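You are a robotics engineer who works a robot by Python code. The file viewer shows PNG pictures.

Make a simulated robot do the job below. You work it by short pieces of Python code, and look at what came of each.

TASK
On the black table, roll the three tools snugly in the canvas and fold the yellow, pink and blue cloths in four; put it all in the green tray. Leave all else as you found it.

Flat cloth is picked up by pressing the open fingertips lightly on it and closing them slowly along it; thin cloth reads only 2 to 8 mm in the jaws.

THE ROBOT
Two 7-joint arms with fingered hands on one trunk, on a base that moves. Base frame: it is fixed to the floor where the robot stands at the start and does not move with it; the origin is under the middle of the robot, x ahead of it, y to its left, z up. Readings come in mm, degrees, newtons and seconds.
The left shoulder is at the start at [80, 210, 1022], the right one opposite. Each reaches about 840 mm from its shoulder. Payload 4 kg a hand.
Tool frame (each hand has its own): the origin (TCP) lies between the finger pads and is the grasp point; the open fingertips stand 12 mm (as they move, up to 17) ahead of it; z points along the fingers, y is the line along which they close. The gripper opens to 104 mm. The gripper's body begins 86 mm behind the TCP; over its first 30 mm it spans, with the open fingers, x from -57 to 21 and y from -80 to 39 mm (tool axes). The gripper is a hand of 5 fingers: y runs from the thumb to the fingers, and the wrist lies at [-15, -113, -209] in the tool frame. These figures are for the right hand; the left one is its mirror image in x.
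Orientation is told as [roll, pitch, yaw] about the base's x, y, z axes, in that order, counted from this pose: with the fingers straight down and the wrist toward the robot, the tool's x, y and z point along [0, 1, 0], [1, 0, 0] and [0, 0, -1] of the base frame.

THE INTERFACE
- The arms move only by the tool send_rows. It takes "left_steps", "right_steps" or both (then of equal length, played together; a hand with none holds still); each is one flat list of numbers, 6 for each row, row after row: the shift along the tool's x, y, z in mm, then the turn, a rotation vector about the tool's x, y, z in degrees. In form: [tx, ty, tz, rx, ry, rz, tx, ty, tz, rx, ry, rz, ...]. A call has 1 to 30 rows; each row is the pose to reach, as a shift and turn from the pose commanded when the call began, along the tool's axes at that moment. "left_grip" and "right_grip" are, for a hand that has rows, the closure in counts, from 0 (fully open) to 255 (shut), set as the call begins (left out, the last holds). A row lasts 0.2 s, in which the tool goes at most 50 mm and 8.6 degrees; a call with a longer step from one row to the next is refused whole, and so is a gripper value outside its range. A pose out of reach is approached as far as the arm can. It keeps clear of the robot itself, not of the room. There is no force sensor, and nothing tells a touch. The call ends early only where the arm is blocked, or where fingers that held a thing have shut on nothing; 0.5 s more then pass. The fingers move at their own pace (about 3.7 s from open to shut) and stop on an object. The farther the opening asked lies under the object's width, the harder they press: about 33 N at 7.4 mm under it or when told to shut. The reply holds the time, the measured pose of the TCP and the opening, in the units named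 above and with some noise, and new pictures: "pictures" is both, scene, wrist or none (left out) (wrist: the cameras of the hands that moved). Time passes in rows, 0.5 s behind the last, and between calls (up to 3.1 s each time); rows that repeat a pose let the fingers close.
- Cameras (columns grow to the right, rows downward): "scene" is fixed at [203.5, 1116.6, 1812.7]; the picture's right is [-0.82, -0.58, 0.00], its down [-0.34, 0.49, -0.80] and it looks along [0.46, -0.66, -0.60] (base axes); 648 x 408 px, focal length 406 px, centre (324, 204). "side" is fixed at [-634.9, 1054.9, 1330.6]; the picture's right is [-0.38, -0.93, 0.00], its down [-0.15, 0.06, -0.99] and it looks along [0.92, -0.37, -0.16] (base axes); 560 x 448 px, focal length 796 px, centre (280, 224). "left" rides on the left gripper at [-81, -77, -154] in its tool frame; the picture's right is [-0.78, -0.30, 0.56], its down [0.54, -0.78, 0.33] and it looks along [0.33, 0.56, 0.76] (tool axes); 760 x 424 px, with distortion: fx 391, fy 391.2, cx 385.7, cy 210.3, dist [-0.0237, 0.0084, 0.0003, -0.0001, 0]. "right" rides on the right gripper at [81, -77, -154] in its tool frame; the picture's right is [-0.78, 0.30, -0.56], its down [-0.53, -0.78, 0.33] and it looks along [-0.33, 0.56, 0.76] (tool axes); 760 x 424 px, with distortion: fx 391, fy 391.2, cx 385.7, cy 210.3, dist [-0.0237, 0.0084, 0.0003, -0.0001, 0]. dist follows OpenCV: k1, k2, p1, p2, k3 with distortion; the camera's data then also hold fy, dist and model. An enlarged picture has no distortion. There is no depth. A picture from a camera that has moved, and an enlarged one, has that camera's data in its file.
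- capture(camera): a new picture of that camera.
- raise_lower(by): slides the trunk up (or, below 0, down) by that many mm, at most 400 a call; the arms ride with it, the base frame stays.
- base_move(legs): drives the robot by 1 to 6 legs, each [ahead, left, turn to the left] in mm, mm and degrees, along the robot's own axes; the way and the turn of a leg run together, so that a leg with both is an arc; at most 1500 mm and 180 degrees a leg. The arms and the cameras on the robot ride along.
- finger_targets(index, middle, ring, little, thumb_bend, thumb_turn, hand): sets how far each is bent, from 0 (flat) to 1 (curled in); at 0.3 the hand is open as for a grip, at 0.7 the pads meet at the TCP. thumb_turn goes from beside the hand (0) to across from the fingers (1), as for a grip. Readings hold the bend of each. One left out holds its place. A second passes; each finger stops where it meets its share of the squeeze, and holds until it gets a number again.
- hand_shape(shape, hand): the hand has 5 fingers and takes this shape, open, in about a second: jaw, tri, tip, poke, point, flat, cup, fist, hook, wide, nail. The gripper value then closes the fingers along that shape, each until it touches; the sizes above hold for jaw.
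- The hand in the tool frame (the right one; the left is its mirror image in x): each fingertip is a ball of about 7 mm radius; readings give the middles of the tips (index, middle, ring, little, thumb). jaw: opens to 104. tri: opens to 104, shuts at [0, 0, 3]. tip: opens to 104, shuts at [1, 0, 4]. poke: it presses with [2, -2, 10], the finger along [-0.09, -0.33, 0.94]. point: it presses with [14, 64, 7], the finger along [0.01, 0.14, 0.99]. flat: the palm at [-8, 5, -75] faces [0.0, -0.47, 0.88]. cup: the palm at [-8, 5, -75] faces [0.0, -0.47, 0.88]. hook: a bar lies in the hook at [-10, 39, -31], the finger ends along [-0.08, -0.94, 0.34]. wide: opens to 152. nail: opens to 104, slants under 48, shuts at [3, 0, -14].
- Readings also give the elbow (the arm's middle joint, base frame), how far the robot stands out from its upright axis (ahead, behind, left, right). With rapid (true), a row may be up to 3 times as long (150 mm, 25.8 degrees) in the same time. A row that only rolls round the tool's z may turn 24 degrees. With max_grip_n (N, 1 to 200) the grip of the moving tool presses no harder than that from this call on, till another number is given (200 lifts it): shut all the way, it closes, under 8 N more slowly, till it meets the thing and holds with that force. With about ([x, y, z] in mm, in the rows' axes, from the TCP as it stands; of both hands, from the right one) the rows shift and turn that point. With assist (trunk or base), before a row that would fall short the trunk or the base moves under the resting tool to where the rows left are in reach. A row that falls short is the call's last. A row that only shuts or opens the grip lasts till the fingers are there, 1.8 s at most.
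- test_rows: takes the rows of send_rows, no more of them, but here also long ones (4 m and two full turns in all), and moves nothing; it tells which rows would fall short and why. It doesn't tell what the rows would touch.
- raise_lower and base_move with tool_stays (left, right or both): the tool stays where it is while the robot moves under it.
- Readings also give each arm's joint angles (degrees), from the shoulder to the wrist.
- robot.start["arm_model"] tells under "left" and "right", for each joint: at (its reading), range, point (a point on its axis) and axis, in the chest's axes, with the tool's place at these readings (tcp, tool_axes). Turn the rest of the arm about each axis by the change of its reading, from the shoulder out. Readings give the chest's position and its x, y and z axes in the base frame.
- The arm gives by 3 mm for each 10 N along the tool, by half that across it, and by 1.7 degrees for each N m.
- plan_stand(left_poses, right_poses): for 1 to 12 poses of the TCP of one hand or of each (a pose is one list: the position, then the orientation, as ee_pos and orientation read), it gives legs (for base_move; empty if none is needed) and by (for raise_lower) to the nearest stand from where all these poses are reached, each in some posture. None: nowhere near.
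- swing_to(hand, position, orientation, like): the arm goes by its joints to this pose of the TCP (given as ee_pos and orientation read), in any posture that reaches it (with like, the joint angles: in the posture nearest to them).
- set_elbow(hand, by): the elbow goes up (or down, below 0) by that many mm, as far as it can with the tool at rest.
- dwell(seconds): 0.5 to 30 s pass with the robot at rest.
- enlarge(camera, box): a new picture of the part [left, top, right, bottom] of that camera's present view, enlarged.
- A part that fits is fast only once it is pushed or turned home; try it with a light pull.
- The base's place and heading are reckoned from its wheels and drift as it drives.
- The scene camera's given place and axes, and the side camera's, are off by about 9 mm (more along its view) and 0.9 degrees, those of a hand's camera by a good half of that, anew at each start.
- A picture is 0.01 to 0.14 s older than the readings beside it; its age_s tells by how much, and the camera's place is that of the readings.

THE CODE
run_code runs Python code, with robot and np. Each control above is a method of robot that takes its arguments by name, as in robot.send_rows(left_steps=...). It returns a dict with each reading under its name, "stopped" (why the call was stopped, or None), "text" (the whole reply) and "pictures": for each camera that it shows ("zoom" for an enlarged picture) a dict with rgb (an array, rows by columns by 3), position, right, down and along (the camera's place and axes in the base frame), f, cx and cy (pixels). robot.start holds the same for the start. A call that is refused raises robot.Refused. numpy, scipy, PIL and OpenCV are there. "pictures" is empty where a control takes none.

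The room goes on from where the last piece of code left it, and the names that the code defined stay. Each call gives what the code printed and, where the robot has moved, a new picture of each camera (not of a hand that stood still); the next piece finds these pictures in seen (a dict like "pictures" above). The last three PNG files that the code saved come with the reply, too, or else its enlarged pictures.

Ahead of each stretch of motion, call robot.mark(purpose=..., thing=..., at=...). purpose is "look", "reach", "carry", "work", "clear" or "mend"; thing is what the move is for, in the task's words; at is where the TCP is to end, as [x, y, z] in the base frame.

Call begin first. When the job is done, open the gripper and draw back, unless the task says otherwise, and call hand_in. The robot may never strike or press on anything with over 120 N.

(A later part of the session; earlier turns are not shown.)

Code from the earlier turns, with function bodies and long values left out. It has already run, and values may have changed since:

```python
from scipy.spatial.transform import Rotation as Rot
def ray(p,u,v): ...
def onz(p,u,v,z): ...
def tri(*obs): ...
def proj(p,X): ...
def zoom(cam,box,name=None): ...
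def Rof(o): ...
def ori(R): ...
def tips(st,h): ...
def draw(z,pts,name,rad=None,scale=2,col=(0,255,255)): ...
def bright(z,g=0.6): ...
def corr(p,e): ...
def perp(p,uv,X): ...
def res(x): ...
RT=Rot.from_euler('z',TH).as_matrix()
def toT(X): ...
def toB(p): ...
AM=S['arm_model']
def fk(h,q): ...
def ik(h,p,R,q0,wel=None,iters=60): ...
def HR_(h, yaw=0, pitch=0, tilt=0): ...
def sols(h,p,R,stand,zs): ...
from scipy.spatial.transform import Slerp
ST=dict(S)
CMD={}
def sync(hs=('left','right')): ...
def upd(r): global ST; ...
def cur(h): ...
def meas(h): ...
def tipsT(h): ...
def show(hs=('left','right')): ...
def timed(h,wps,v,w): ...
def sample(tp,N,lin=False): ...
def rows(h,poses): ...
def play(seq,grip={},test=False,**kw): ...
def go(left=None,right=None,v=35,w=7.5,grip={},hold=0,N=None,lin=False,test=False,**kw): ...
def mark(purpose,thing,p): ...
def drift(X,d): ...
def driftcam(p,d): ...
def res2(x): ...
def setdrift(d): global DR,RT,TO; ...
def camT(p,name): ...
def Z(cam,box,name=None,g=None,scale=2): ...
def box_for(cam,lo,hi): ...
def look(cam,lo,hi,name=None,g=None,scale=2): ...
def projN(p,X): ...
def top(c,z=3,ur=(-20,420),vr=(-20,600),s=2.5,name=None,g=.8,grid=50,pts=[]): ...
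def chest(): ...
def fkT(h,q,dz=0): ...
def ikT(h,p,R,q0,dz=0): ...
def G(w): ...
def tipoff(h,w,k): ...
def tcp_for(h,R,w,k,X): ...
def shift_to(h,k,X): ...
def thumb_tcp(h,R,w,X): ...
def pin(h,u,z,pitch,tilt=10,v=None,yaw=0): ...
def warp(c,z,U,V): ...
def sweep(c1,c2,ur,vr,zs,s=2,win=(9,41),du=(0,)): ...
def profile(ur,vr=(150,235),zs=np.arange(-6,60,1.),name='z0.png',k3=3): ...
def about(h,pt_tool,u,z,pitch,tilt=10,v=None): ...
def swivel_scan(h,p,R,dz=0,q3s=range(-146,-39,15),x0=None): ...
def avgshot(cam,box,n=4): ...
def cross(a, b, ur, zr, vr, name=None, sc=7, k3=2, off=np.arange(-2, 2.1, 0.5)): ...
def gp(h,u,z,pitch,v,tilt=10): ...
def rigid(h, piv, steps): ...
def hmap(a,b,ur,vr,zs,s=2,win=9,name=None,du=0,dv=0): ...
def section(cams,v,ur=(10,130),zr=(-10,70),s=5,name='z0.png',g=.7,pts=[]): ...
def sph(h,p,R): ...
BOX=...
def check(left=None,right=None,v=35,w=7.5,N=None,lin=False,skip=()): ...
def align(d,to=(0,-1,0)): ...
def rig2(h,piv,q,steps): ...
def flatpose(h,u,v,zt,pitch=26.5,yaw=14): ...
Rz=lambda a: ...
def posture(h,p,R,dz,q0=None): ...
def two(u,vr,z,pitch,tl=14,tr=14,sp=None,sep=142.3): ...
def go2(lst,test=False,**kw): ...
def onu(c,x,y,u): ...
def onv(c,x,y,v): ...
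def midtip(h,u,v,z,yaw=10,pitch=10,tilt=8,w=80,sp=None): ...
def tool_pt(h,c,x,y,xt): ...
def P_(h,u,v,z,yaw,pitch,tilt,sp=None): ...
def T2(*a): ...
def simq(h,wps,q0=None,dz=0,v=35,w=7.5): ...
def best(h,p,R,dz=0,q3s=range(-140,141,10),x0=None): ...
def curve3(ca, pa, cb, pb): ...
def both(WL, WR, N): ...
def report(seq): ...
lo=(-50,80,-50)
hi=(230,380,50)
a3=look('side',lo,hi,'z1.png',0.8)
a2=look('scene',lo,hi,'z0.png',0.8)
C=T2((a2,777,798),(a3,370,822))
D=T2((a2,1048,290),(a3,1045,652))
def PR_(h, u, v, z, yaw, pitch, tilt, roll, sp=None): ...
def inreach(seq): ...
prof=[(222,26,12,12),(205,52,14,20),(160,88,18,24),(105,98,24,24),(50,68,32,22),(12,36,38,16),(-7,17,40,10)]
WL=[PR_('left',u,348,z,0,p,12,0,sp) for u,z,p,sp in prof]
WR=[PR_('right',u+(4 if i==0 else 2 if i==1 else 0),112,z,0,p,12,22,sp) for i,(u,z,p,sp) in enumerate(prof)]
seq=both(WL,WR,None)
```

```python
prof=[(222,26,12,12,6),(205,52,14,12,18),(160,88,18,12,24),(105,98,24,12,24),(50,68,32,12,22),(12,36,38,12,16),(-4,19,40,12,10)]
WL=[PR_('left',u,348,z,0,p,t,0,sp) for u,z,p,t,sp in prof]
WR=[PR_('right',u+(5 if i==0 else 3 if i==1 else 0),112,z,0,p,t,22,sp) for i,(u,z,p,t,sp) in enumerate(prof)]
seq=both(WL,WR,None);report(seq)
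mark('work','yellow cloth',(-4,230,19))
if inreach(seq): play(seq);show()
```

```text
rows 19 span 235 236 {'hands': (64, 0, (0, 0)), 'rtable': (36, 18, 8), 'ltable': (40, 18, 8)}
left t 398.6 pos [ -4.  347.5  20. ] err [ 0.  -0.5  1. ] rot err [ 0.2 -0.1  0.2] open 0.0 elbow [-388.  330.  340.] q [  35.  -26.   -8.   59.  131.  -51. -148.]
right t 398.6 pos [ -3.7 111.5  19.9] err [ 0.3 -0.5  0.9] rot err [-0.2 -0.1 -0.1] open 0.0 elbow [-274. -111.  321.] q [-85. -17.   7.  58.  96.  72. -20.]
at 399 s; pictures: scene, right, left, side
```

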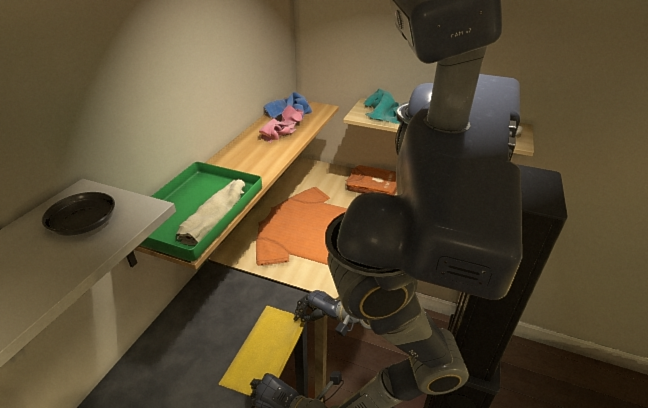

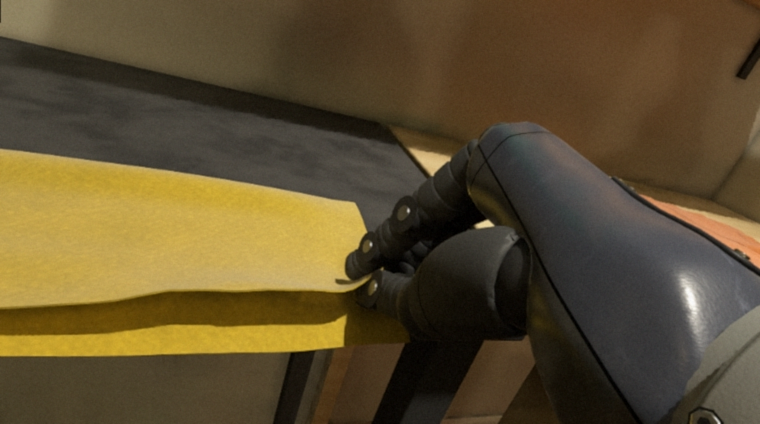

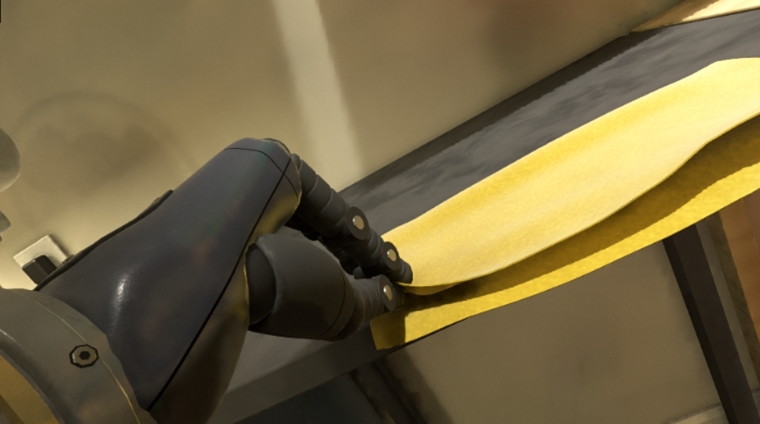

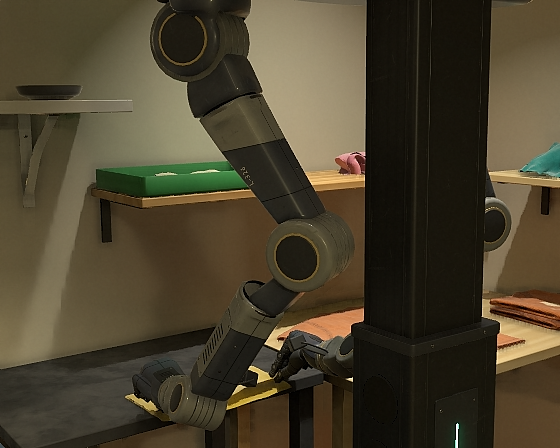

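```python
lo=(-50,80,-30);hi=(150,380,50)
a3=look('side',(-50,80,-30),(60,260,50),'z1.png',0.8)
a2=look('scene',lo,hi,'z0.png',0.8)
top(a2,1,(-60,160),(60,400),3.5,'z2.png',grid=20)
cr=camT(robot.capture(camera='right')['pictures']['right'],'right');cl=camT(robot.capture(camera='left')['pictures']['left'],'left')
```

```text
at 399 s; pictures: z1.png, z0.png, z2.png
```

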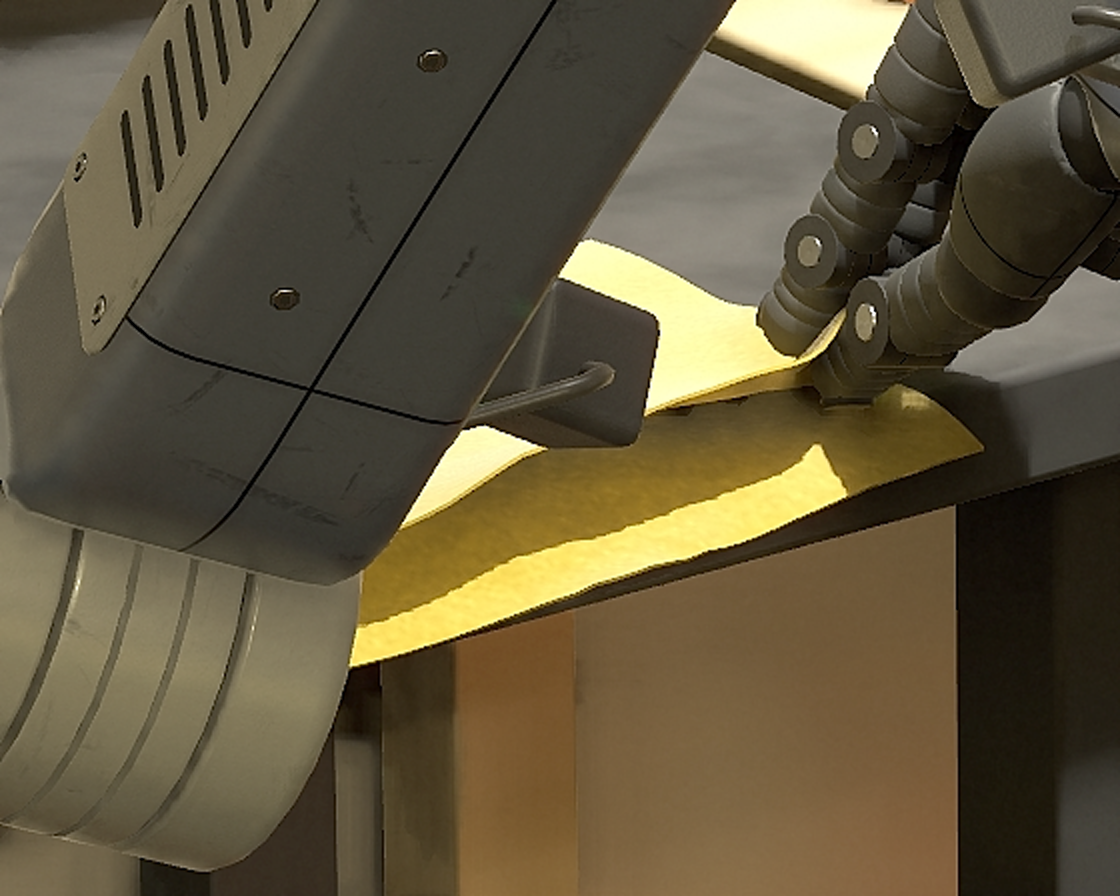

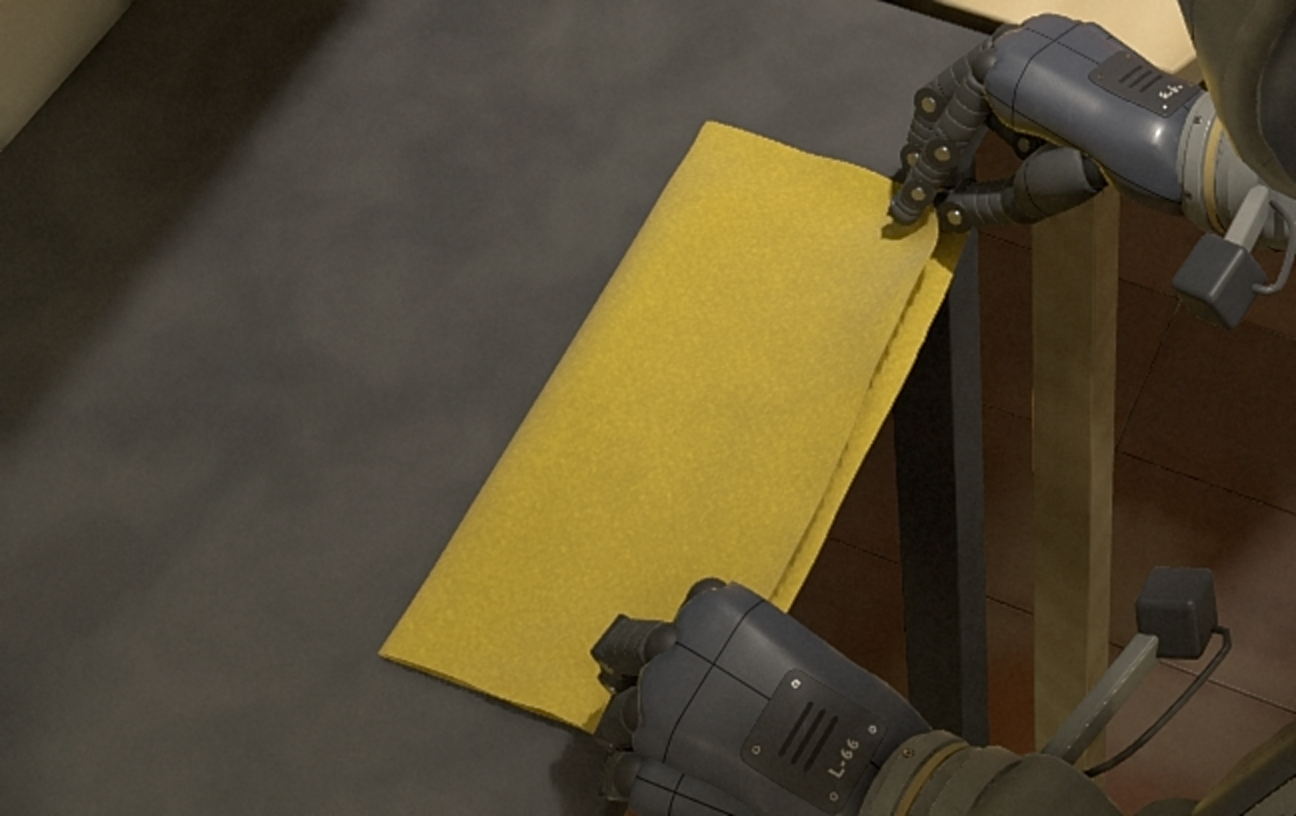

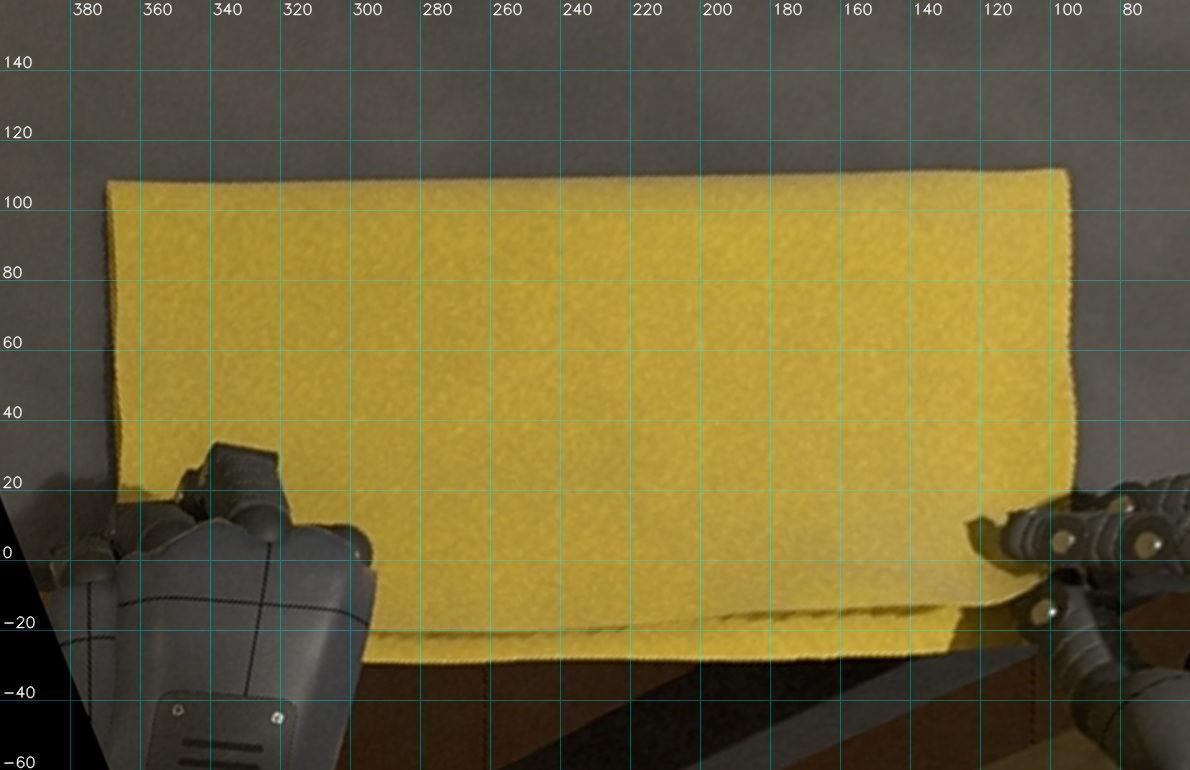

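```python
for n in ['SPH','HS','SP']:
    if n in globals(): print(n,globals()[n])
print(T2((a2,965,236),(a3,984,449)) )
print(onv(a3,984/2,449/2,95))
print(tri((cl,376,349),(cr,0,355)))
print(onv(cl,376,349,364))
```

```text
SPH [[  81.  -77. -154.   24.]
 [  85.  -90. -180.   16.]
 [  45.  -80. -155.   12.]
 [ -15. -113. -209.   48.]
 [ -15.  -80. -148.   42.]
 [ -15.  -45. -115.   38.]
 [ -15.   -5. -100.   36.]
 [ -17.   15.  -70.   34.]
 [ -35.   15.  -50.   24.]
 [  -5.   28.  -45.   22.]
 [   3.  -45.  -70.   22.]
 [   0.  -35.  -30.   14.]
 [   0.   15.  -12.   16.]]
(array([-22.4,  98.5,  -5.4]), [5.9, 5.9])
[-26.6  95.   -2. ]
(array([-13.1, 311.4, -17.8]), [55.7, 55.7])
[-22.5 364.   -1.8]
at 399 s; pictures: none, as the robot has not moved
```

```python
def Rax(z,y):
    z=np.array(z,float);z/=np.linalg.norm(z);y=np.array(y,float);y-=z*(y@z);y/=np.linalg.norm(y)
    return np.stack([np.cross(y,z),y,z],1)
print(HR_('left',0,0,0).round(2))
for dz in(-80,):
  for h,p,R in [('right',(45,60,30),HR_('right',72,42,0)),('right',(95,107,22),HR_('right',72,42,0)),('right',(95,230,100),HR_('right',70,15,0)),('right',(95,353,22),HR_('right',70,-15,0)),
              ('left',(-12,107,10),HR_('left',5,42,0)),('left',(-12,230,100),Rax((.85,0,-.5),(.3,.8,.5))),('left',(-12,353,25),Rax((.85,0,-.5),(0,1,0))),('left',(-12,353,25),Rax((.8,-.25,-.55),(0,1,-.3)))]:
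    b=best(h,p,R,dz=dz,q3s=range(-120,121,20),x0=np.array([20,20,50,0,0,0.]))
    b+=best(h,p,R,dz=dz,q3s=range(-120,121,20))
    b.sort(key=lambda x:-x[1]);print(h,p,b[:2])
```

```text
[[ 0.  1.  0.]
 [ 1.  0.  0.]
 [ 0.  0. -1.]]
right (45, 60, 30) [([77, 42, -120, 57, -27, 62, 47], 27, [-232, -214, 305]), ([77, 11, -60, 57, -91, 88, 63], 26, [-269, -59, 226])]
right (95, 107, 22) [([62, 34, -100, 49, -38, 61, 53], 45, [-200, -167, 275]), ([62, 25, -80, 49, -60, 68, 59], 45, [-222, -125, 248])]
right (95, 230, 100) [([44, 26, -80, 86, 61, -50, -47], 60, [-186, -110, 250]), ([35, 16, -60, 86, 54, -59, -54], 56, [-213, -63, 231])]
right (95, 353, 22) [([-14, 61, -100, 45, 77, -42, -5], 43, [-2, 40, 382]), ([-14, 53, -80, 45, 60, -49, -9], 43, [-28, 33, 340])]
left (-12, 107, 10) [([37, -12, -100, 56, 73, 64, -60], 47, [-328, 391, 229]), ([37, -23, -80, 56, 50, 54, -54], 43, [-375, 355, 247])]
left (-12, 230, 100) [([36, -38, -60, 70, 44, 71, -12], 27, [-432, 310, 293]), ([15, -12, -80, 70, 86, 96, -23], 19, [-338, 413, 230])]
left (-12, 353, 25) [([37, -39, -40, 77, 59, 51, 14], 27, [-433, 301, 298]), ([-69, -14, 0, 77, 120, 95, 13], 19, [-300, 497, 237])]
left (-12, 353, 25) [([-59, -26, 0, 93, 127, 74, 11], 37, [-344, 538, 261]), ([77, -60, -20, 93, 103, -16, -58], 5, [-332, 149, 391])]
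at 399 s; pictures: none, as the robot has not moved
```

```python
mark('work','yellow cloth',(-8,230,16))
seq=both([PR_('left',-5.5,348,16,0,40,12,0)],[PR_('right',-11,111.5,16,0,40,12,22)],3)
play(seq)
mark('clear','yellow cloth',(-50,230,40))
WL=[PR_('left',-5.5,348,17,0,38,12,0,0.5),PR_('left',-14,348,21,0,36,12,0,4.5),PR_('left',-48,346,40,0,36,10,0,14)]
WR=[PR_('right',-11,111.5,17,0,38,12,22,0.5),PR_('right',-19,111,21,0,36,12,22,4.5),PR_('right',-50,100,42,5,36,10,15,14)]
seq=both(WL,WR,None);report(seq)
play(seq,grip={'left':G(34),'right':G(32)});show()
lo=(-50,80,-30);hi=(150,380,50)
a2=look('scene',lo,hi,'z0.png',0.8)
top(a2,1,(-60,160),(60,400),3.5,'z2.png',grid=20)
a3=look('side',(-50,80,-30),(120,260,50),'z1.png',0.8)
```

```text
rows 7 span 237 246 {'hands': (76, 0, (0, 0)), 'ltable': (38, 0, 8), 'rtable': (37, 0, 8)}
left t 401.5 pos [-48.3 345.3  41. ] err [-0.3 -0.7  1. ] rot err [ 0.  -0.3  0.2] open 36.4 elbow [-440.  330.  371.] q [  25.  -36.   -4.   71.  136.  -44. -149.]
right t 401.5 pos [-49.7  99.8  42.9] err [ 0.3 -0.2  0.9] rot err [-0.1 -0.2 -0.2] open 32.8 elbow [-269. -163.  345.] q [-87. -28.  -0.  72.  99.  73. -29.]
at 402 s; pictures: scene, right, left, side, z0.png, z2.png, z1.png
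```

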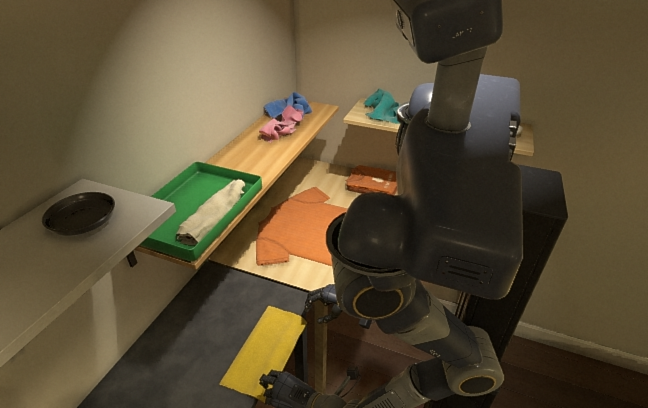

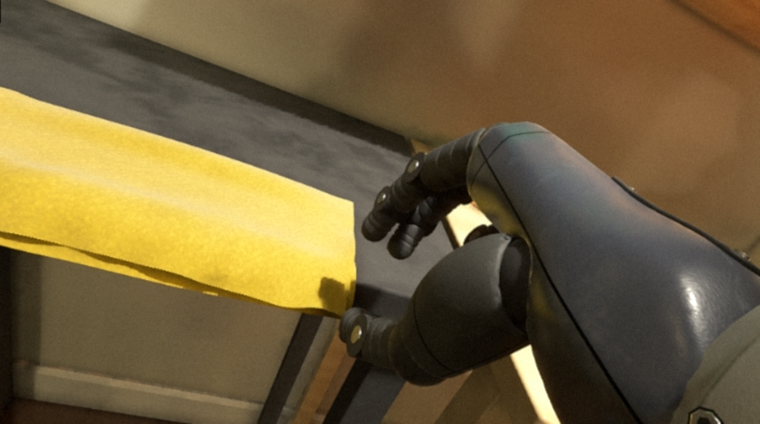

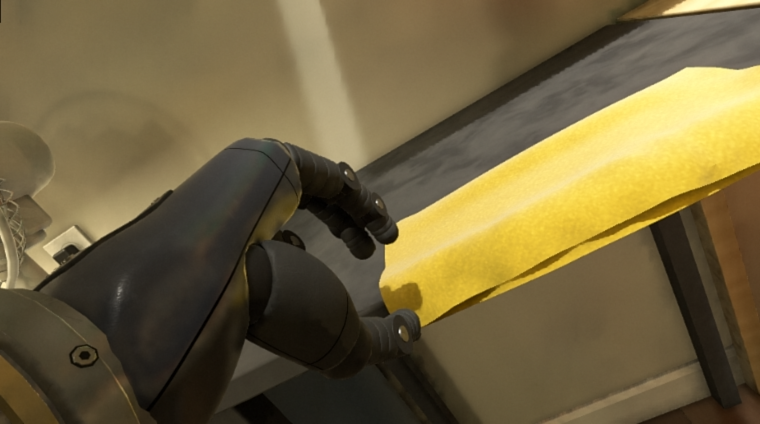

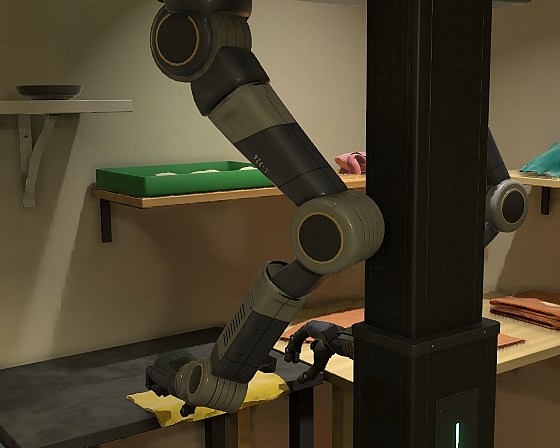

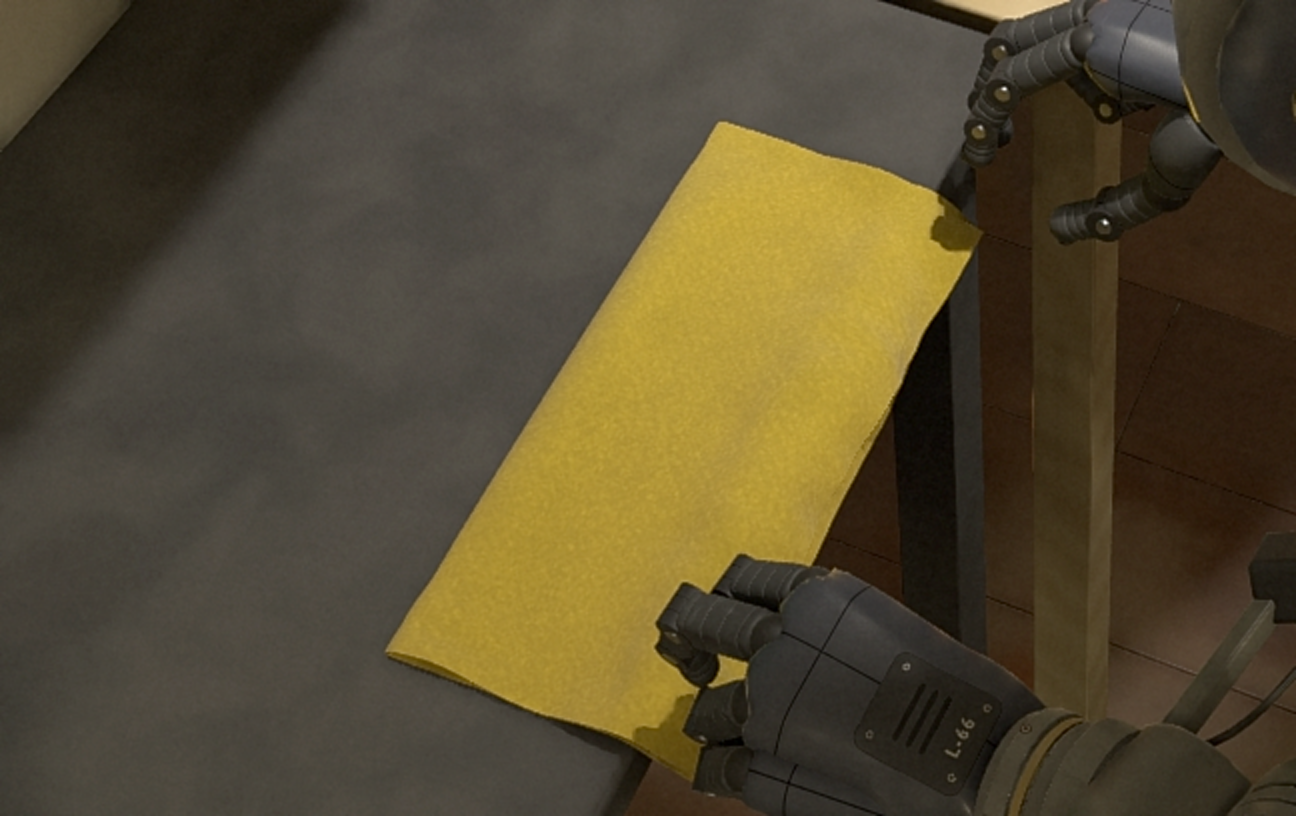

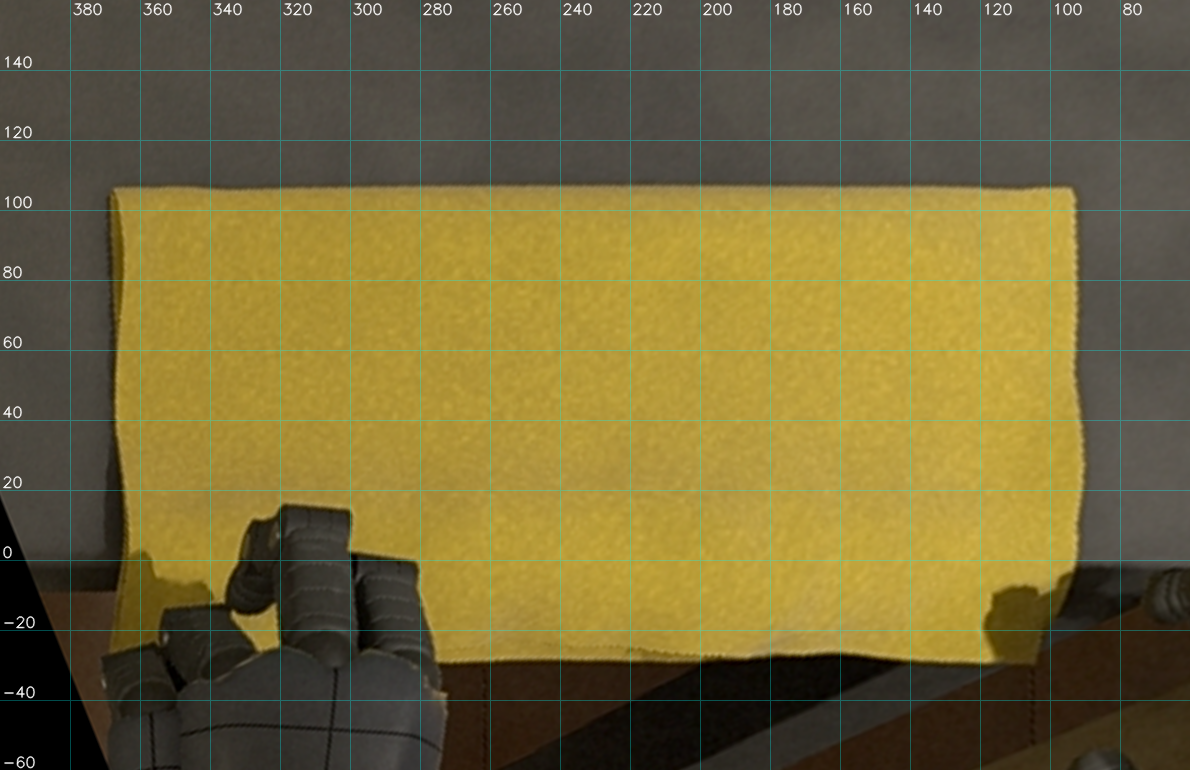

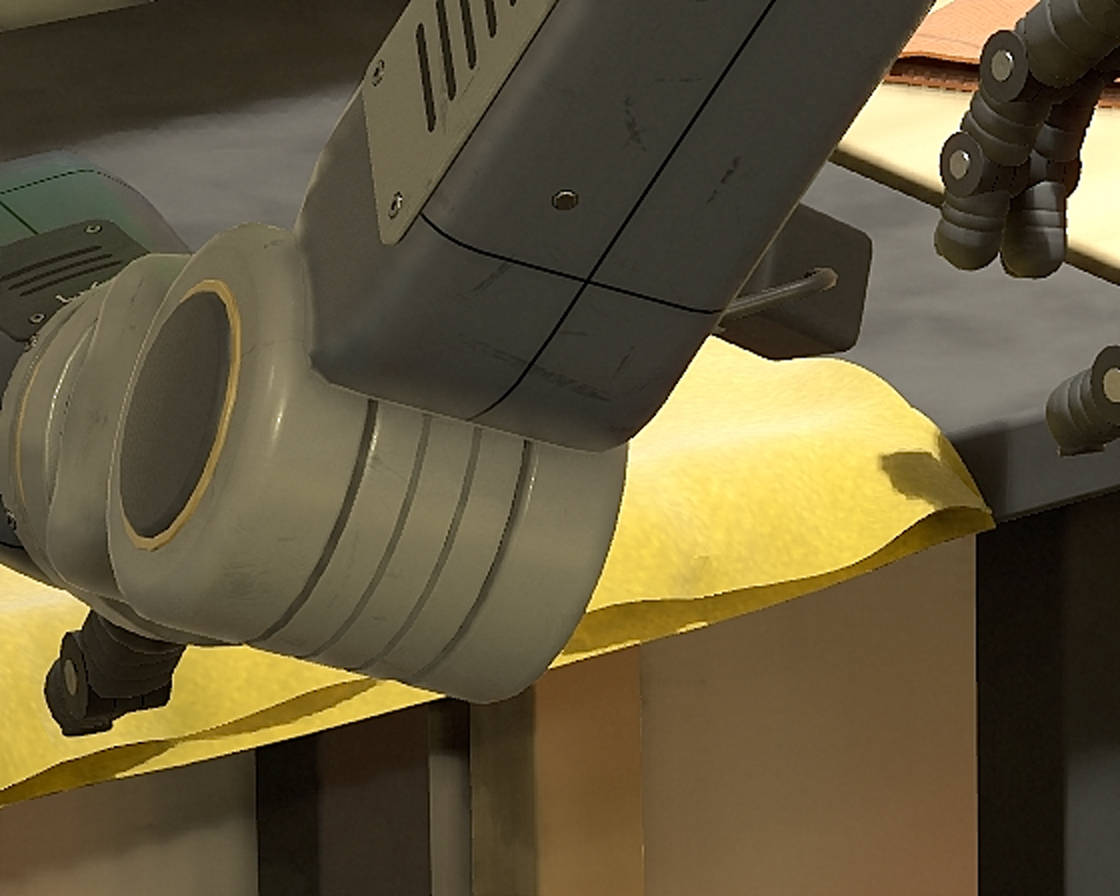

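```python
print(T2((a2,982,232),(a3,993,520)))
WL=[P_('left',-55,230,80,3,40,4),P_('left',-48,108,88,5,42,0)]
WR=[P_('right',-25,65,90,35,38,5),P_('right',38,60,112,72,42,0)]
seq=both(WL,WR,None);report(seq);print(inreach(seq))
simq('right',WR);simq('left',WL)
```

```text
(array([-25.3,  96.1, -11.2]), [0.1, 0.1])
rows 11 span 101 237 {'hands': (66, 10, (12, 12))}
left hand would fall short: row 4, 5, 6, 7, 8, 9, 10, 11 (row 4: the arm would meet the robot's body; short by 4.0 mm and 0.0 degrees; another posture of the arm reaches the last pose; with assist the robot looks for a place from which the rows are in reach)
False
1 [-46.  84.  61.] [-95. -37.   3.  77.  92.  68. -29.] margin 12 err 0.0 elbow [-246. -204.  374.]
3 [-37.  72.  77.] [-103.  -46.    6.   80.   86.   63.  -26.] margin 3 err 0.0 elbow [-212. -232.  407.]
5 [-25.  65.  90.] [-105.  -53.   12.   80.   72.   55.  -20.] margin 2 err 0.0 elbow [-201. -251.  435.]
7 [ -6.  62. 100.] [-105.  -55.   21.   75.   45.   49.    0.] margin 2 err 0.0 elbow [-202. -258.  446.]
9 [ 22.  60. 109.] [-105.  -52.   38.   66.    8.   52.   27.] margin 2 err 0.0 elbow [-210. -249.  430.]
10 [ 38.  60. 112.] [-105.  -46.   53.   59.  -16.   60.   42.] margin 2 err 0.0 elbow [-219. -230.  403.]
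1 [-53. 289.  65.] [  34.  -43.  -13.   75.  137.  -44. -159.] margin 13 err 0.0 elbow [-448.  292.  394.]
3 [-55. 230.  80.] [  44.  -48.  -20.   73.  136.  -47. -170.] margin 2 err 0.0 elbow [-440.  251.  416.]
5 [-53. 170.  86.] [  79.  -58.   -6.   67.   95.  -72. -170.] margin 2 err 0.2 elbow [-316.  151.  461.]
7 [-48. 108.  88.] [  82.  -61.   -8.   65.   90.  -70. -170.] margin 2 err 27.5 elbow [-306.  142.  474.]
at 402 s; pictures: scene, side
```

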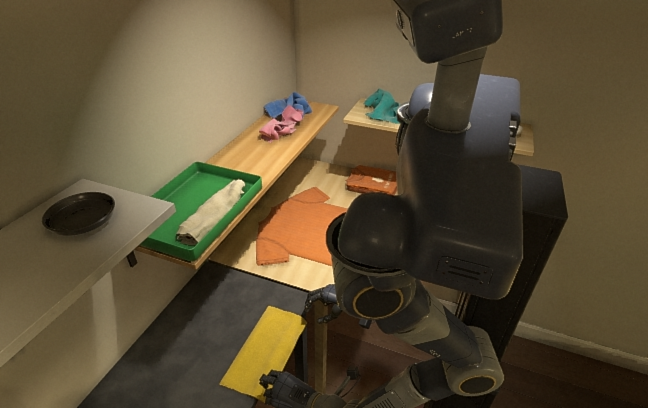

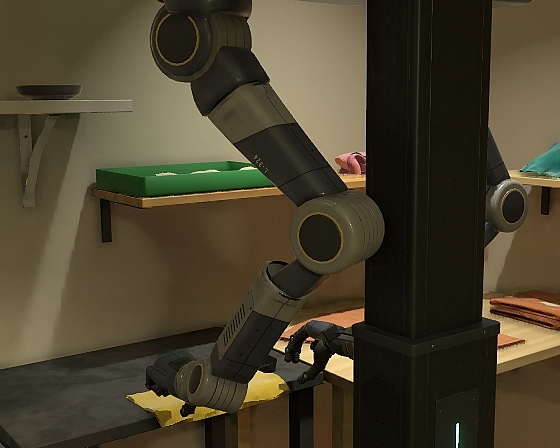

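```python
def Rx(d): return Rot.from_euler('x',d,degrees=True).as_matrix()
def allpost(h,p,R,dz=0,n=60,seed=0):
    rng=np.random.default_rng(seed);lo,hi=np.array(AM[h]['range']).T;out=[]
    for k in range(n):
        q0=lo+(hi-lo)*rng.uniform(.15,.85,7)
        q,e=ikT(h,p,R,q0,dz)
        for _ in range(3):
            if e<0.5: break
            q,e=ikT(h,p,R,q,dz)
        if e<0.5 and all(np.abs(q-o).max()>20 for o in out): out.append(q)
    return out
def runq(h,poses,q,dz=0):
    lo,hi=np.array(AM[h]['range']).T;m=999;E=0;body=999;step=0;Q=[]
    for p,R in poses:
        q2,e=ikT(h,p,R,q,dz);step=max(step,np.abs(q2-q).max());q=q2;Q.append(q)
        m=min(m,(q-lo).min(),(hi-q).min());E=max(E,e)
        el=fkT(h,q,dz)[2][3]
        body=min(body,np.linalg.norm(np.maximum(np.maximum(np.array([-640,130])-el[:2],el[:2]-np.array([-470,276])),0)))
    return int(m),round(E,1),int(body),int(step),Q
def dense(wps,v=25,w=7):
    P=[np.array(x[0],float) for x in wps];Rs=[x[1] for x in wps];T=[0]
    for i in range(1,len(P)):
        T.append(T[-1]+max(np.linalg.norm(P[i]-P[i-1])/v,np.degrees(Rot.from_matrix(Rs[i]@Rs[i-1].T).magnitude())/w,.05))
    return sample((np.array(T),np.array(P),Rot.from_matrix(Rs)),int(np.ceil(T[-1])))
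RL0=HR_('left',12,42,0)
RLe=Rax((.85,-.15,-.5),(0,1,-.2))
sl=Slerp([0,1],Rot.from_matrix([RL0,RLe]));print(np.degrees(Rot.from_matrix(RLe@RL0.T).as_rotvec()))
S=lambda t: sl(t).as_matrix()
WLf=[((-48,108,8),RL0),((0,107,-3),RL0),((-12,107,10),RL0),((-2,122,55),S(.15)),((-10,175,95),S(.45)),((-12,235,105),S(.75)),((-12,300,70),S(.92)),((-12,353,25),S(1))]
D=dense(WLf)
for q in allpost('left',*WLf[0],dz=-80):
    m,E,b,st,Q=runq('left',D,q,-80)
    print(q.round(0).astype(int).tolist(),m,E,b,st,Q[-1].round(0).astype(int).tolist(),fkT('left',q,-80)[2][3].round(0))
```

```text
[-82.8   3.2  67.8]
[11, -16, -72, 61, 63, 57, -57] 31 0.0 107 12 [11, -33, -33, 86, 88, 51, 7] [-360.  412.  237.]
[54, -50, -35, 61, -41, 50, -9] 2 0.0 31 7 [56, -52, -28, 86, 20, 21, 42] [-417.  225.  341.]
[-98, -1, 8, 61, -86, -74, 119] 2 23.1 47 64 [29, -40, -33, 93, -90, -37, 170] [-267.  438.  223.]
[40, -41, -48, 61, -8, 44, -25] 7 0.0 12 6 [49, -49, -30, 86, 40, 24, 28] [-435.  288.  305.]
[-25, -2, -61, 61, -90, -71, 119] 2 23.1 47 17 [29, -40, -33, 93, -90, -37, 170] [-280.  437.  223.]
[4, 7, -105, 61, -75, -80, 120] 2 76.9 302 18 [84, 16, -145, 92, -36, -93, 170] [-228.  434.  226.]
[9, -15, -73, 61, -113, -59, 122] 2 23.1 47 13 [29, -40, -33, 93, -90, -37, 170] [-350.  418.  234.]
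[53, -49, -36, 61, 140, -49, 170] 2 200.8 42 60 [105, -64, -37, 100, 162, 24, 170] [-419.  228.  339.]
[-71, -1, -18, 61, -87, -73, 119] 2 23.1 47 63 [29, -40, -33, 93, -90, -37, 170] [-270.  438.  223.]
[26, -29, -61, 61, 31, 47, -45] 20 0.0 34 8 [29, -40, -33, 86, 73, 39, 10] [-415.  359.  266.]
[-73, -1, -16, 61, 93, 73, -61] 16 0.0 250 7 [-58, -21, -5, 86, 120, 81, 16] [-270.  438.  223.]
[71, -57, -18, 61, -74, 63, 1] 2 0.0 31 10 [56, -52, -28, 86, 20, 21, 42] [-355.  165.  374.]
[-35, 38, -128, 61, -15, -104, 143] 2 76.9 302 28 [84, 16, -145, 92, -36, -93, 170] [-100.  316.  292.]
[-49, -1, -39, 61, 92, 73, -61] 20 0.0 232 6 [-33, -23, -17, 86, 111, 73, 11] [-273.  437.  223.]
[-20, 24, -115, 61, -43, -96, 129] 2 76.9 302 28 [84, 16, -145, 92, -36, -93, 170] [-137.  385.  253.]
[44, -44, -44, 61, 162, -45, 160] 2 200.8 42 60 [105, -64, -37, 100, 162, 24, 170] [-433.  269.  316.]
at 402 s; pictures: none, as the robot has not moved
```

```python
def swingcheck(h,qt,dz=0,n=10):
    q0=np.array(ST[h+'_joint angles'],float)
    for s in np.linspace(0,1,n+1):
        t,R_,P=fkT(h,q0+(np.array(qt)-q0)*s,dz);S_,r_=sph(h,t,R_);res={}
        for k,(lo,hi) in BOX.items():
            d=(np.linalg.norm(np.maximum(np.maximum(np.array(lo)-S_,S_-np.array(hi)),0),axis=1)-r_).min()
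            if d<80: res[k]=int(d)
        print(t.round(0),R_[:,2].round(1),P[3].round(0),res)
pL=np.array([-48,108,88.])
qL,e=ikT('left',pL,RL0,[-15,-5,-68,61,85,70,-60]);print(qL.round(0),e)
swingcheck('left',qL)
```

```text
[-15.  -4. -69.  61.  87.  70. -61.] 0.002491903322539689
[-49. 345.  42.] [ 0.6 -0.2 -0.8] [-440.  329.  371.] {'table': 59}
[-45. 295.  14.] [ 0.4 -0.3 -0.9] [-434.  349.  360.] {'table': 33}
[-50. 254.  -8.] [ 0.3 -0.3 -0.9] [-425.  367.  350.] {'table': 24}
[-59. 223. -26.] [ 0.2 -0.3 -0.9] [-414.  384.  341.] {'table': 22}
[-66. 202. -37.] [ 0.1 -0.2 -1. ] [-400.  399.  333.] {'table': 21}
[-69. 188. -41.] [ 0.1 -0.2 -1. ] [-384.  412.  326.] {'table': 22}
[-67. 177. -36.] [ 0.1 -0.1 -1. ] [-367.  422.  319.] {'table': 23}
[-59. 166. -21.] [ 0.2 -0.  -1. ] [-348.  430.  314.] {'table': 28}
[-50. 151.   5.] [ 0.3 -0.  -0.9] [-329.  435.  309.] {'table': 30}
[-45. 131.  42.] [ 0.5 -0.  -0.9] [-308.  437.  306.] {'table': 55}
[-48. 108.  88.] [ 0.7 -0.1 -0.7] [-288.  436.  304.] {}
at 402 s; pictures: none, as the robot has not moved
```

```python
WL=[P_('left',-50,338,80,3,36,8),P_('left',-45,315,125,6,34,6)]
WR=[P_('right',-25,65,90,35,38,5),P_('right',38,60,112,72,42,0)]
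seq=both(WL,WR,None);report(seq)
mark('reach','right end of the yellow cloth',(38,60,32))
if inreach(seq): play(seq);show()
swingcheck('left',qL)
```

```text
rows 11 span 254 274 {}
left t 404.5 pos [-45.  314.1 125.9] err [-0.  -0.9  0.9] rot err [ 0.  -0.   0.2] open 36.4 elbow [-489.  336.  414.] q [  19.  -48.   -9.   96.  129.  -27. -142.]
right t 404.5 pos [ 38.7  59.  112.6] err [ 0.7 -1.   0.6] rot err [-0.3  0.2 -0.1] open 32.8 elbow [-209. -234.  412.] q [-107.  -48.   50.   60.  -10.   59.   39.]
[-46. 313. 126.] [ 0.5 -0.2 -0.8] [-489.  334.  414.] {}
[-46. 271.  96.] [ 0.4 -0.2 -0.9] [-479.  354.  397.] {}
[-51. 234.  70.] [ 0.3 -0.3 -0.9] [-466.  372.  380.] {}
[-59. 204.  48.] [ 0.2 -0.3 -0.9] [-450.  389.  365.] {'table': 64}
[-67. 182.  32.] [ 0.2 -0.2 -1. ] [-432.  404.  351.] {'table': 56}
[-72. 166.  22.] [ 0.2 -0.2 -1. ] [-411.  417.  339.] {'table': 54}
[-73. 154.  18.] [ 0.2 -0.1 -1. ] [-388.  426.  328.] {'table': 53}
[-69. 145.  22.] [ 0.3 -0.1 -1. ] [-364.  433.  319.] {'table': 53}
[-61. 135.  35.] [ 0.4 -0.1 -0.9] [-339.  437.  312.] {'table': 58}
[-53. 123.  57.] [ 0.5 -0.1 -0.9] [-314.  438.  307.] {'table': 73}
[-48. 107.  88.] [ 0.7 -0.1 -0.7] [-288.  436.  304.] {}
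at 405 s; pictures: scene, right, left, side
```

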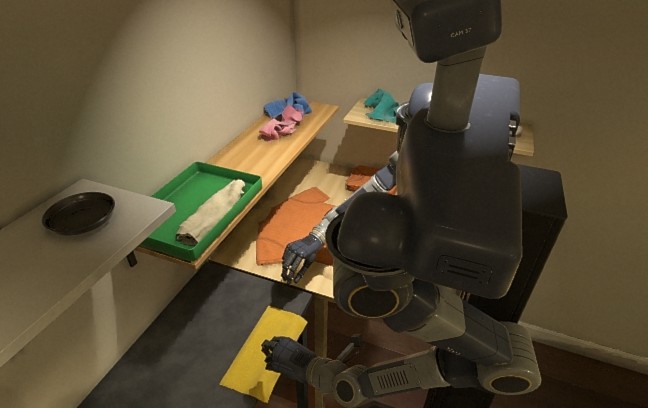

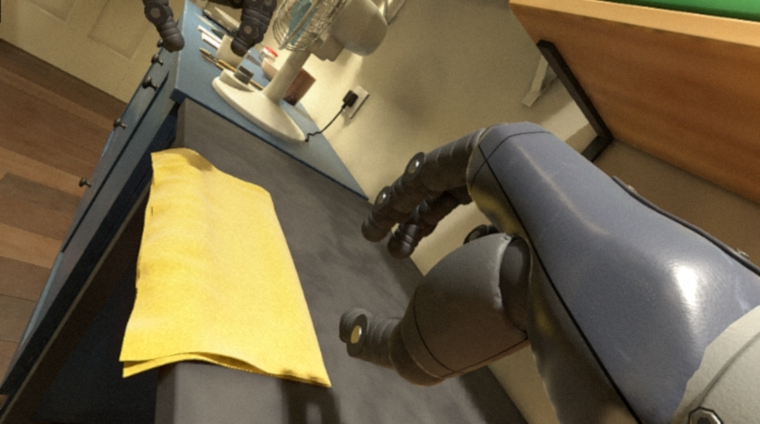

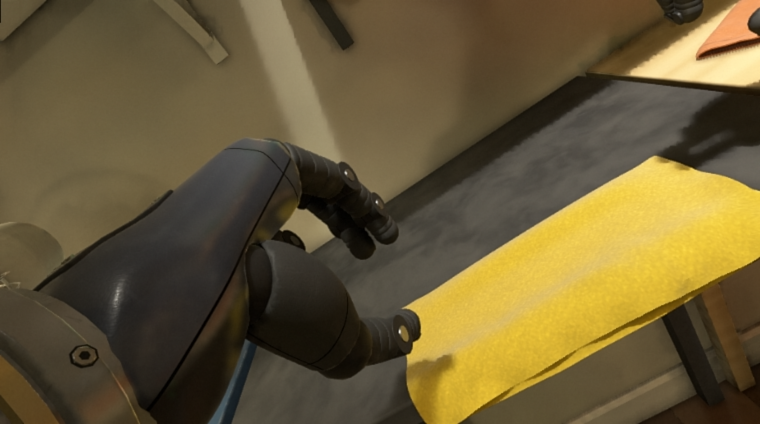

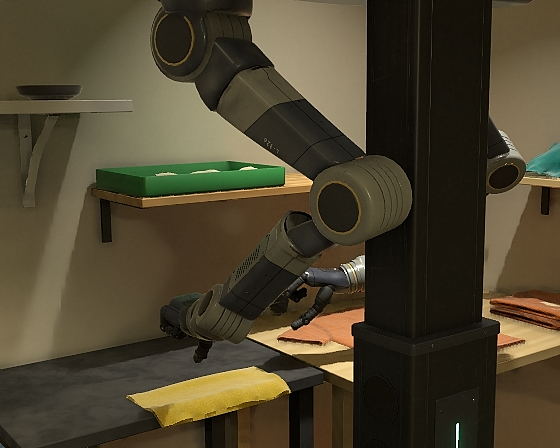

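```python
RR0=HR_('right',72,42,0)
def tcp_for(R,pt,off): return np.array(pt,float)-R@np.array(off,float)
th=(0,-24,3)
WRf=[((38,60,32),RR0),(tcp_for(RR0,(42,110,7.5),th),RR0),(tcp_for(RR0,(88,110,7.5),th),RR0),((92,110,16),RR0),((92,135,62),HR_('right',72,35,0)),((92,180,95),HR_('right',72,24,0)),((92,235,105),HR_('right',70,10,0)),((92,300,70),HR_('right',70,-5,0)),((92,353,22),HR_('right',70,-15,0))]
D=dense(WRf)
qs=[np.array(ST['right_joint angles'],float)]+allpost('right',*WRf[0],dz=-80)
for q in qs:
    m,E,b,st,Q=runq('right',D,q,-80)
    print(q.round(0).astype(int).tolist(),m,E,b,st,Q[-1].round(0).astype(int).tolist(),fkT('right',q,-80)[2][3].round(0))
```

```text
[-107, -48, 50, 60, -10, 59, 39] 2 26.8 230 36 [-35, 37, -13, 46, -162, 63, 151] [-210. -236.  332.]
[70, 51, -135, 59, -1, 59, 35] 3 0.1 454 62 [-18, 70, -122, 46, 99, -32, -4] [-191. -240.  343.]
[-21, 10, 67, 59, 59, -105, -121] 19 0.0 235 11 [-54, 39, 30, 46, -4, -64, -42] [-227.   25.  226.]
[-6, 7, 46, 59, -114, 101, 61] 2 0.0 236 11 [-35, 37, -13, 46, -162, 63, 151] [-242.    8.  223.]
[14, 6, 21, 59, -109, 99, 62] 2 0.0 237 11 [-35, 37, -13, 46, -162, 63, 151] [-251.   -5.  222.]
[-97, -38, 64, 59, -38, 64, 52] 2 26.8 230 36 [-35, 37, -13, 46, -162, 63, 151] [-256. -200.  290.]
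[61, 56, -145, 59, -161, -60, -155] 2 13.0 484 39 [-18, 72, -126, 51, -90, 29, -170] [-148. -241.  369.]
[38, 5, -7, 59, 75, -96, -117] 24 0.0 239 12 [-25, 40, -36, 46, 31, -60, -22] [-258.  -16.  221.]
[12, 6, 23, 59, 71, -99, -118] 23 0.0 237 11 [-36, 37, -11, 46, 17, -63, -29] [-250.   -4.  222.]
[81, 40, -119, 59, -32, 63, 49] 2 0.1 394 94 [-18, 70, -120, 46, 98, -33, -4] [-248. -209.  298.]
[2, 56, 145, 59, 126, 107, 10] 2 0.0 339 15 [-60, 75, 133, 46, 97, 39, 105] [ -4.  -5. 370.]
[-89, -20, 89, 59, 107, -79, -118] 2 26.9 230 36 [-62, 44, 53, 46, -18, -63, -49] [-285. -113.  240.]
[91, 25, -98, 59, -65, 75, 61] 2 0.0 307 20 [-15, 50, -73, 46, -126, 52, 169] [-283. -137.  250.]
[-105, -46, 52, 59, -15, 59, 42] 2 26.8 230 36 [-35, 37, -13, 46, -162, 63, 151] [-219. -230.  323.]
[-102, -9, 123, 59, 85, -91, -116] 2 26.9 230 36 [-62, 44, 53, 46, -18, -63, -49] [-273.  -46.  224.]
[-90, -26, 80, 59, -63, 74, 60] 2 26.8 230 36 [-35, 37, -13, 46, -162, 63, 151] [-282. -143.  253.]
[-5, 52, 136, 59, -39, -112, -164] 3 0.0 337 15 [-60, 74, 132, 46, -81, -40, -75] [-22.  28. 347.]
[61, 56, -145, 59, 19, 60, 25] 3 0.1 484 39 [-18, 71, -122, 46, 100, -32, -4] [-148. -241.  369.]
[56, 6, -28, 59, 78, -95, -117] 25 0.0 240 13 [-20, 43, -50, 46, 39, -58, -18] [-263.  -25.  222.]
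[85, 11, -68, 59, 90, -88, -116] 21 0.0 247 16 [-16, 48, -65, 46, 49, -54, -13] [-277.  -59.  226.]
[33, 5, -1, 59, -106, 97, 63] 11 0.0 238 12 [-27, 39, -32, 46, -152, 61, 157] [-257.  -13.  221.]
[69, 7, -44, 59, -98, 93, 63] 7 0.0 241 14 [-18, 45, -57, 46, -137, 56, 165] [-268.  -35.  222.]
at 405 s; pictures: none, as the robot has not moved
```

```python
for q in ([33,5,-1,59,-106,97,63],[10,6,25,59,-109,99,62],[12,6,23,59,71,-99,-118]):
    print(q);swingcheck('right',q,n=8)
```

```text
[33, 5, -1, 59, -106, 97, 63]
[ 38.  58. 113.] [ 0.2  0.6 -0.7] [-210. -236.  412.] {}
[-40.  58.  84.] [ 0.2  0.7 -0.7] [-278. -219.  387.] {}
[-95.  89.  75.] [ 0.1  0.7 -0.7] [-331. -182.  365.] {}
[-119.  133.   80.] [ 0.1  0.8 -0.6] [-363. -132.  346.] {}
[-111.  172.   93.] [ 0.1  0.8 -0.6] [-370.  -80.  330.] {}
[-80. 192. 106.] [ 0.1  0.8 -0.5] [-356.  -36.  317.] {}
[-36. 181. 114.] [ 0.2  0.8 -0.6] [-326.   -8.  308.] {}
[  7. 138. 115.] [ 0.2  0.8 -0.6] [-290.    0.  303.] {}
[ 33.  60. 108.] [ 0.2  0.6 -0.7] [-258.  -13.  301.] {}
[10, 6, 25, 59, -109, 99, 62]
[ 38.  58. 113.] [ 0.2  0.6 -0.7] [-210. -236.  412.] {}
[-22.  62.  93.] [ 0.2  0.7 -0.7] [-269. -219.  386.] {}
[-65.  85.  85.] [ 0.1  0.7 -0.7] [-315. -185.  363.] {}
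[-86. 116.  86.] [ 0.1  0.8 -0.6] [-344. -141.  344.] {}
[-84. 144.  93.] [ 0.1  0.8 -0.6] [-354.  -94.  328.] {}
[-63. 159. 101.] [ 0.2  0.8 -0.6] [-344.  -51.  315.] {}
[-29. 153. 108.] [ 0.2  0.8 -0.6] [-320.  -18.  307.] {}
[  8. 122. 112.] [ 0.2  0.7 -0.7] [-286.   -1.  302.] {}
[ 39.  63. 114.] [ 0.2  0.6 -0.7] [-249.   -3.  302.] {}
[12, 6, 23, 59, 71, -99, -118]
[ 38.  58. 113.] [ 0.2  0.6 -0.7] [-210. -236.  412.] {}
[ 71. -12.  49.] [ 0.5  0.3 -0.8] [-270. -219.  386.] {'table': 41}
[ 47. -80. -19.] [ 0.4 -0.1 -0.9] [-316. -185.  363.] {'table': -16}
[ -15. -104.  -76.] [ 0.1 -0.3 -1. ] [-346. -140.  344.] {'table': -30}
[ -74.  -71. -107.] [-0.2 -0.2 -1. ] [-355.  -92.  328.] {'table': 10}
[ -94.   -4. -100.] [-0.3 -0.  -1. ] [-345.  -49.  315.] {'table': 19}
[-67.  58. -56.] [-0.3  0.2 -0.9] [-320.  -17.  307.] {'table': -8}
[-12.  83.  19.] [-0.1  0.5 -0.9] [-286.   -1.  302.] {'table': 19}
[ 39.  61. 113.] [ 0.2  0.6 -0.7] [-249.   -4.  302.] {}
at 405 s; pictures: none, as the robot has not moved
```

```python
def swing(h,p,R,like):
    r=upd(robot.swing_to(hand=h,position=[float(x) for x in toB(p)],orientation=[float(x) for x in ori(RT@R)],like=[float(x) for x in like]))
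    CMD[h]=(toB(p),RT@R)
    if r['stopped']: print(r['text'][:300]);sync([h]);raise RuntimeError('stopped')
    return r
def trunk(by):
    r=upd(robot.raise_lower(by=by))
    for h in CMD: CMD[h]=(CMD[h][0]+np.array([0,0,by]),CMD[h][1])
    return r
print(ori(CMD['right'][1]).round(1),ST['right_orientation'])
mark('reach','right end of the yellow cloth',(40,62,32))
swing('right',np.array([40,62,112.]),RR0,[33,5,-1,59,-106,97,63]);show(['right'])
mark('reach','near right corner of the yellow cloth',(-48,108,8))
swing('left',pL,RL0,qL);show(['left'])
```

```text
[  0.  -42.   85.6] [0.1, -41.7, 85.4]
right t 409.4 pos [ 40.5  62.6 112.2] err [0.5 0.6 0.2] rot err [ 0.2 -0.2  0.2] open 32.6 elbow [-254.  -12.  302.] q [  30.    6.    1.   59. -106.   97.   62.]
left t 412.9 pos [-48.1 108.   88. ] err [-0.1  0.   0. ] rot err [-0.  -0.1 -0. ] open 36.4 elbow [-286.  437.  303.] q [-14.  -4. -70.  60.  88.  71. -61.]
at 413 s; pictures: scene, right, left, side
```

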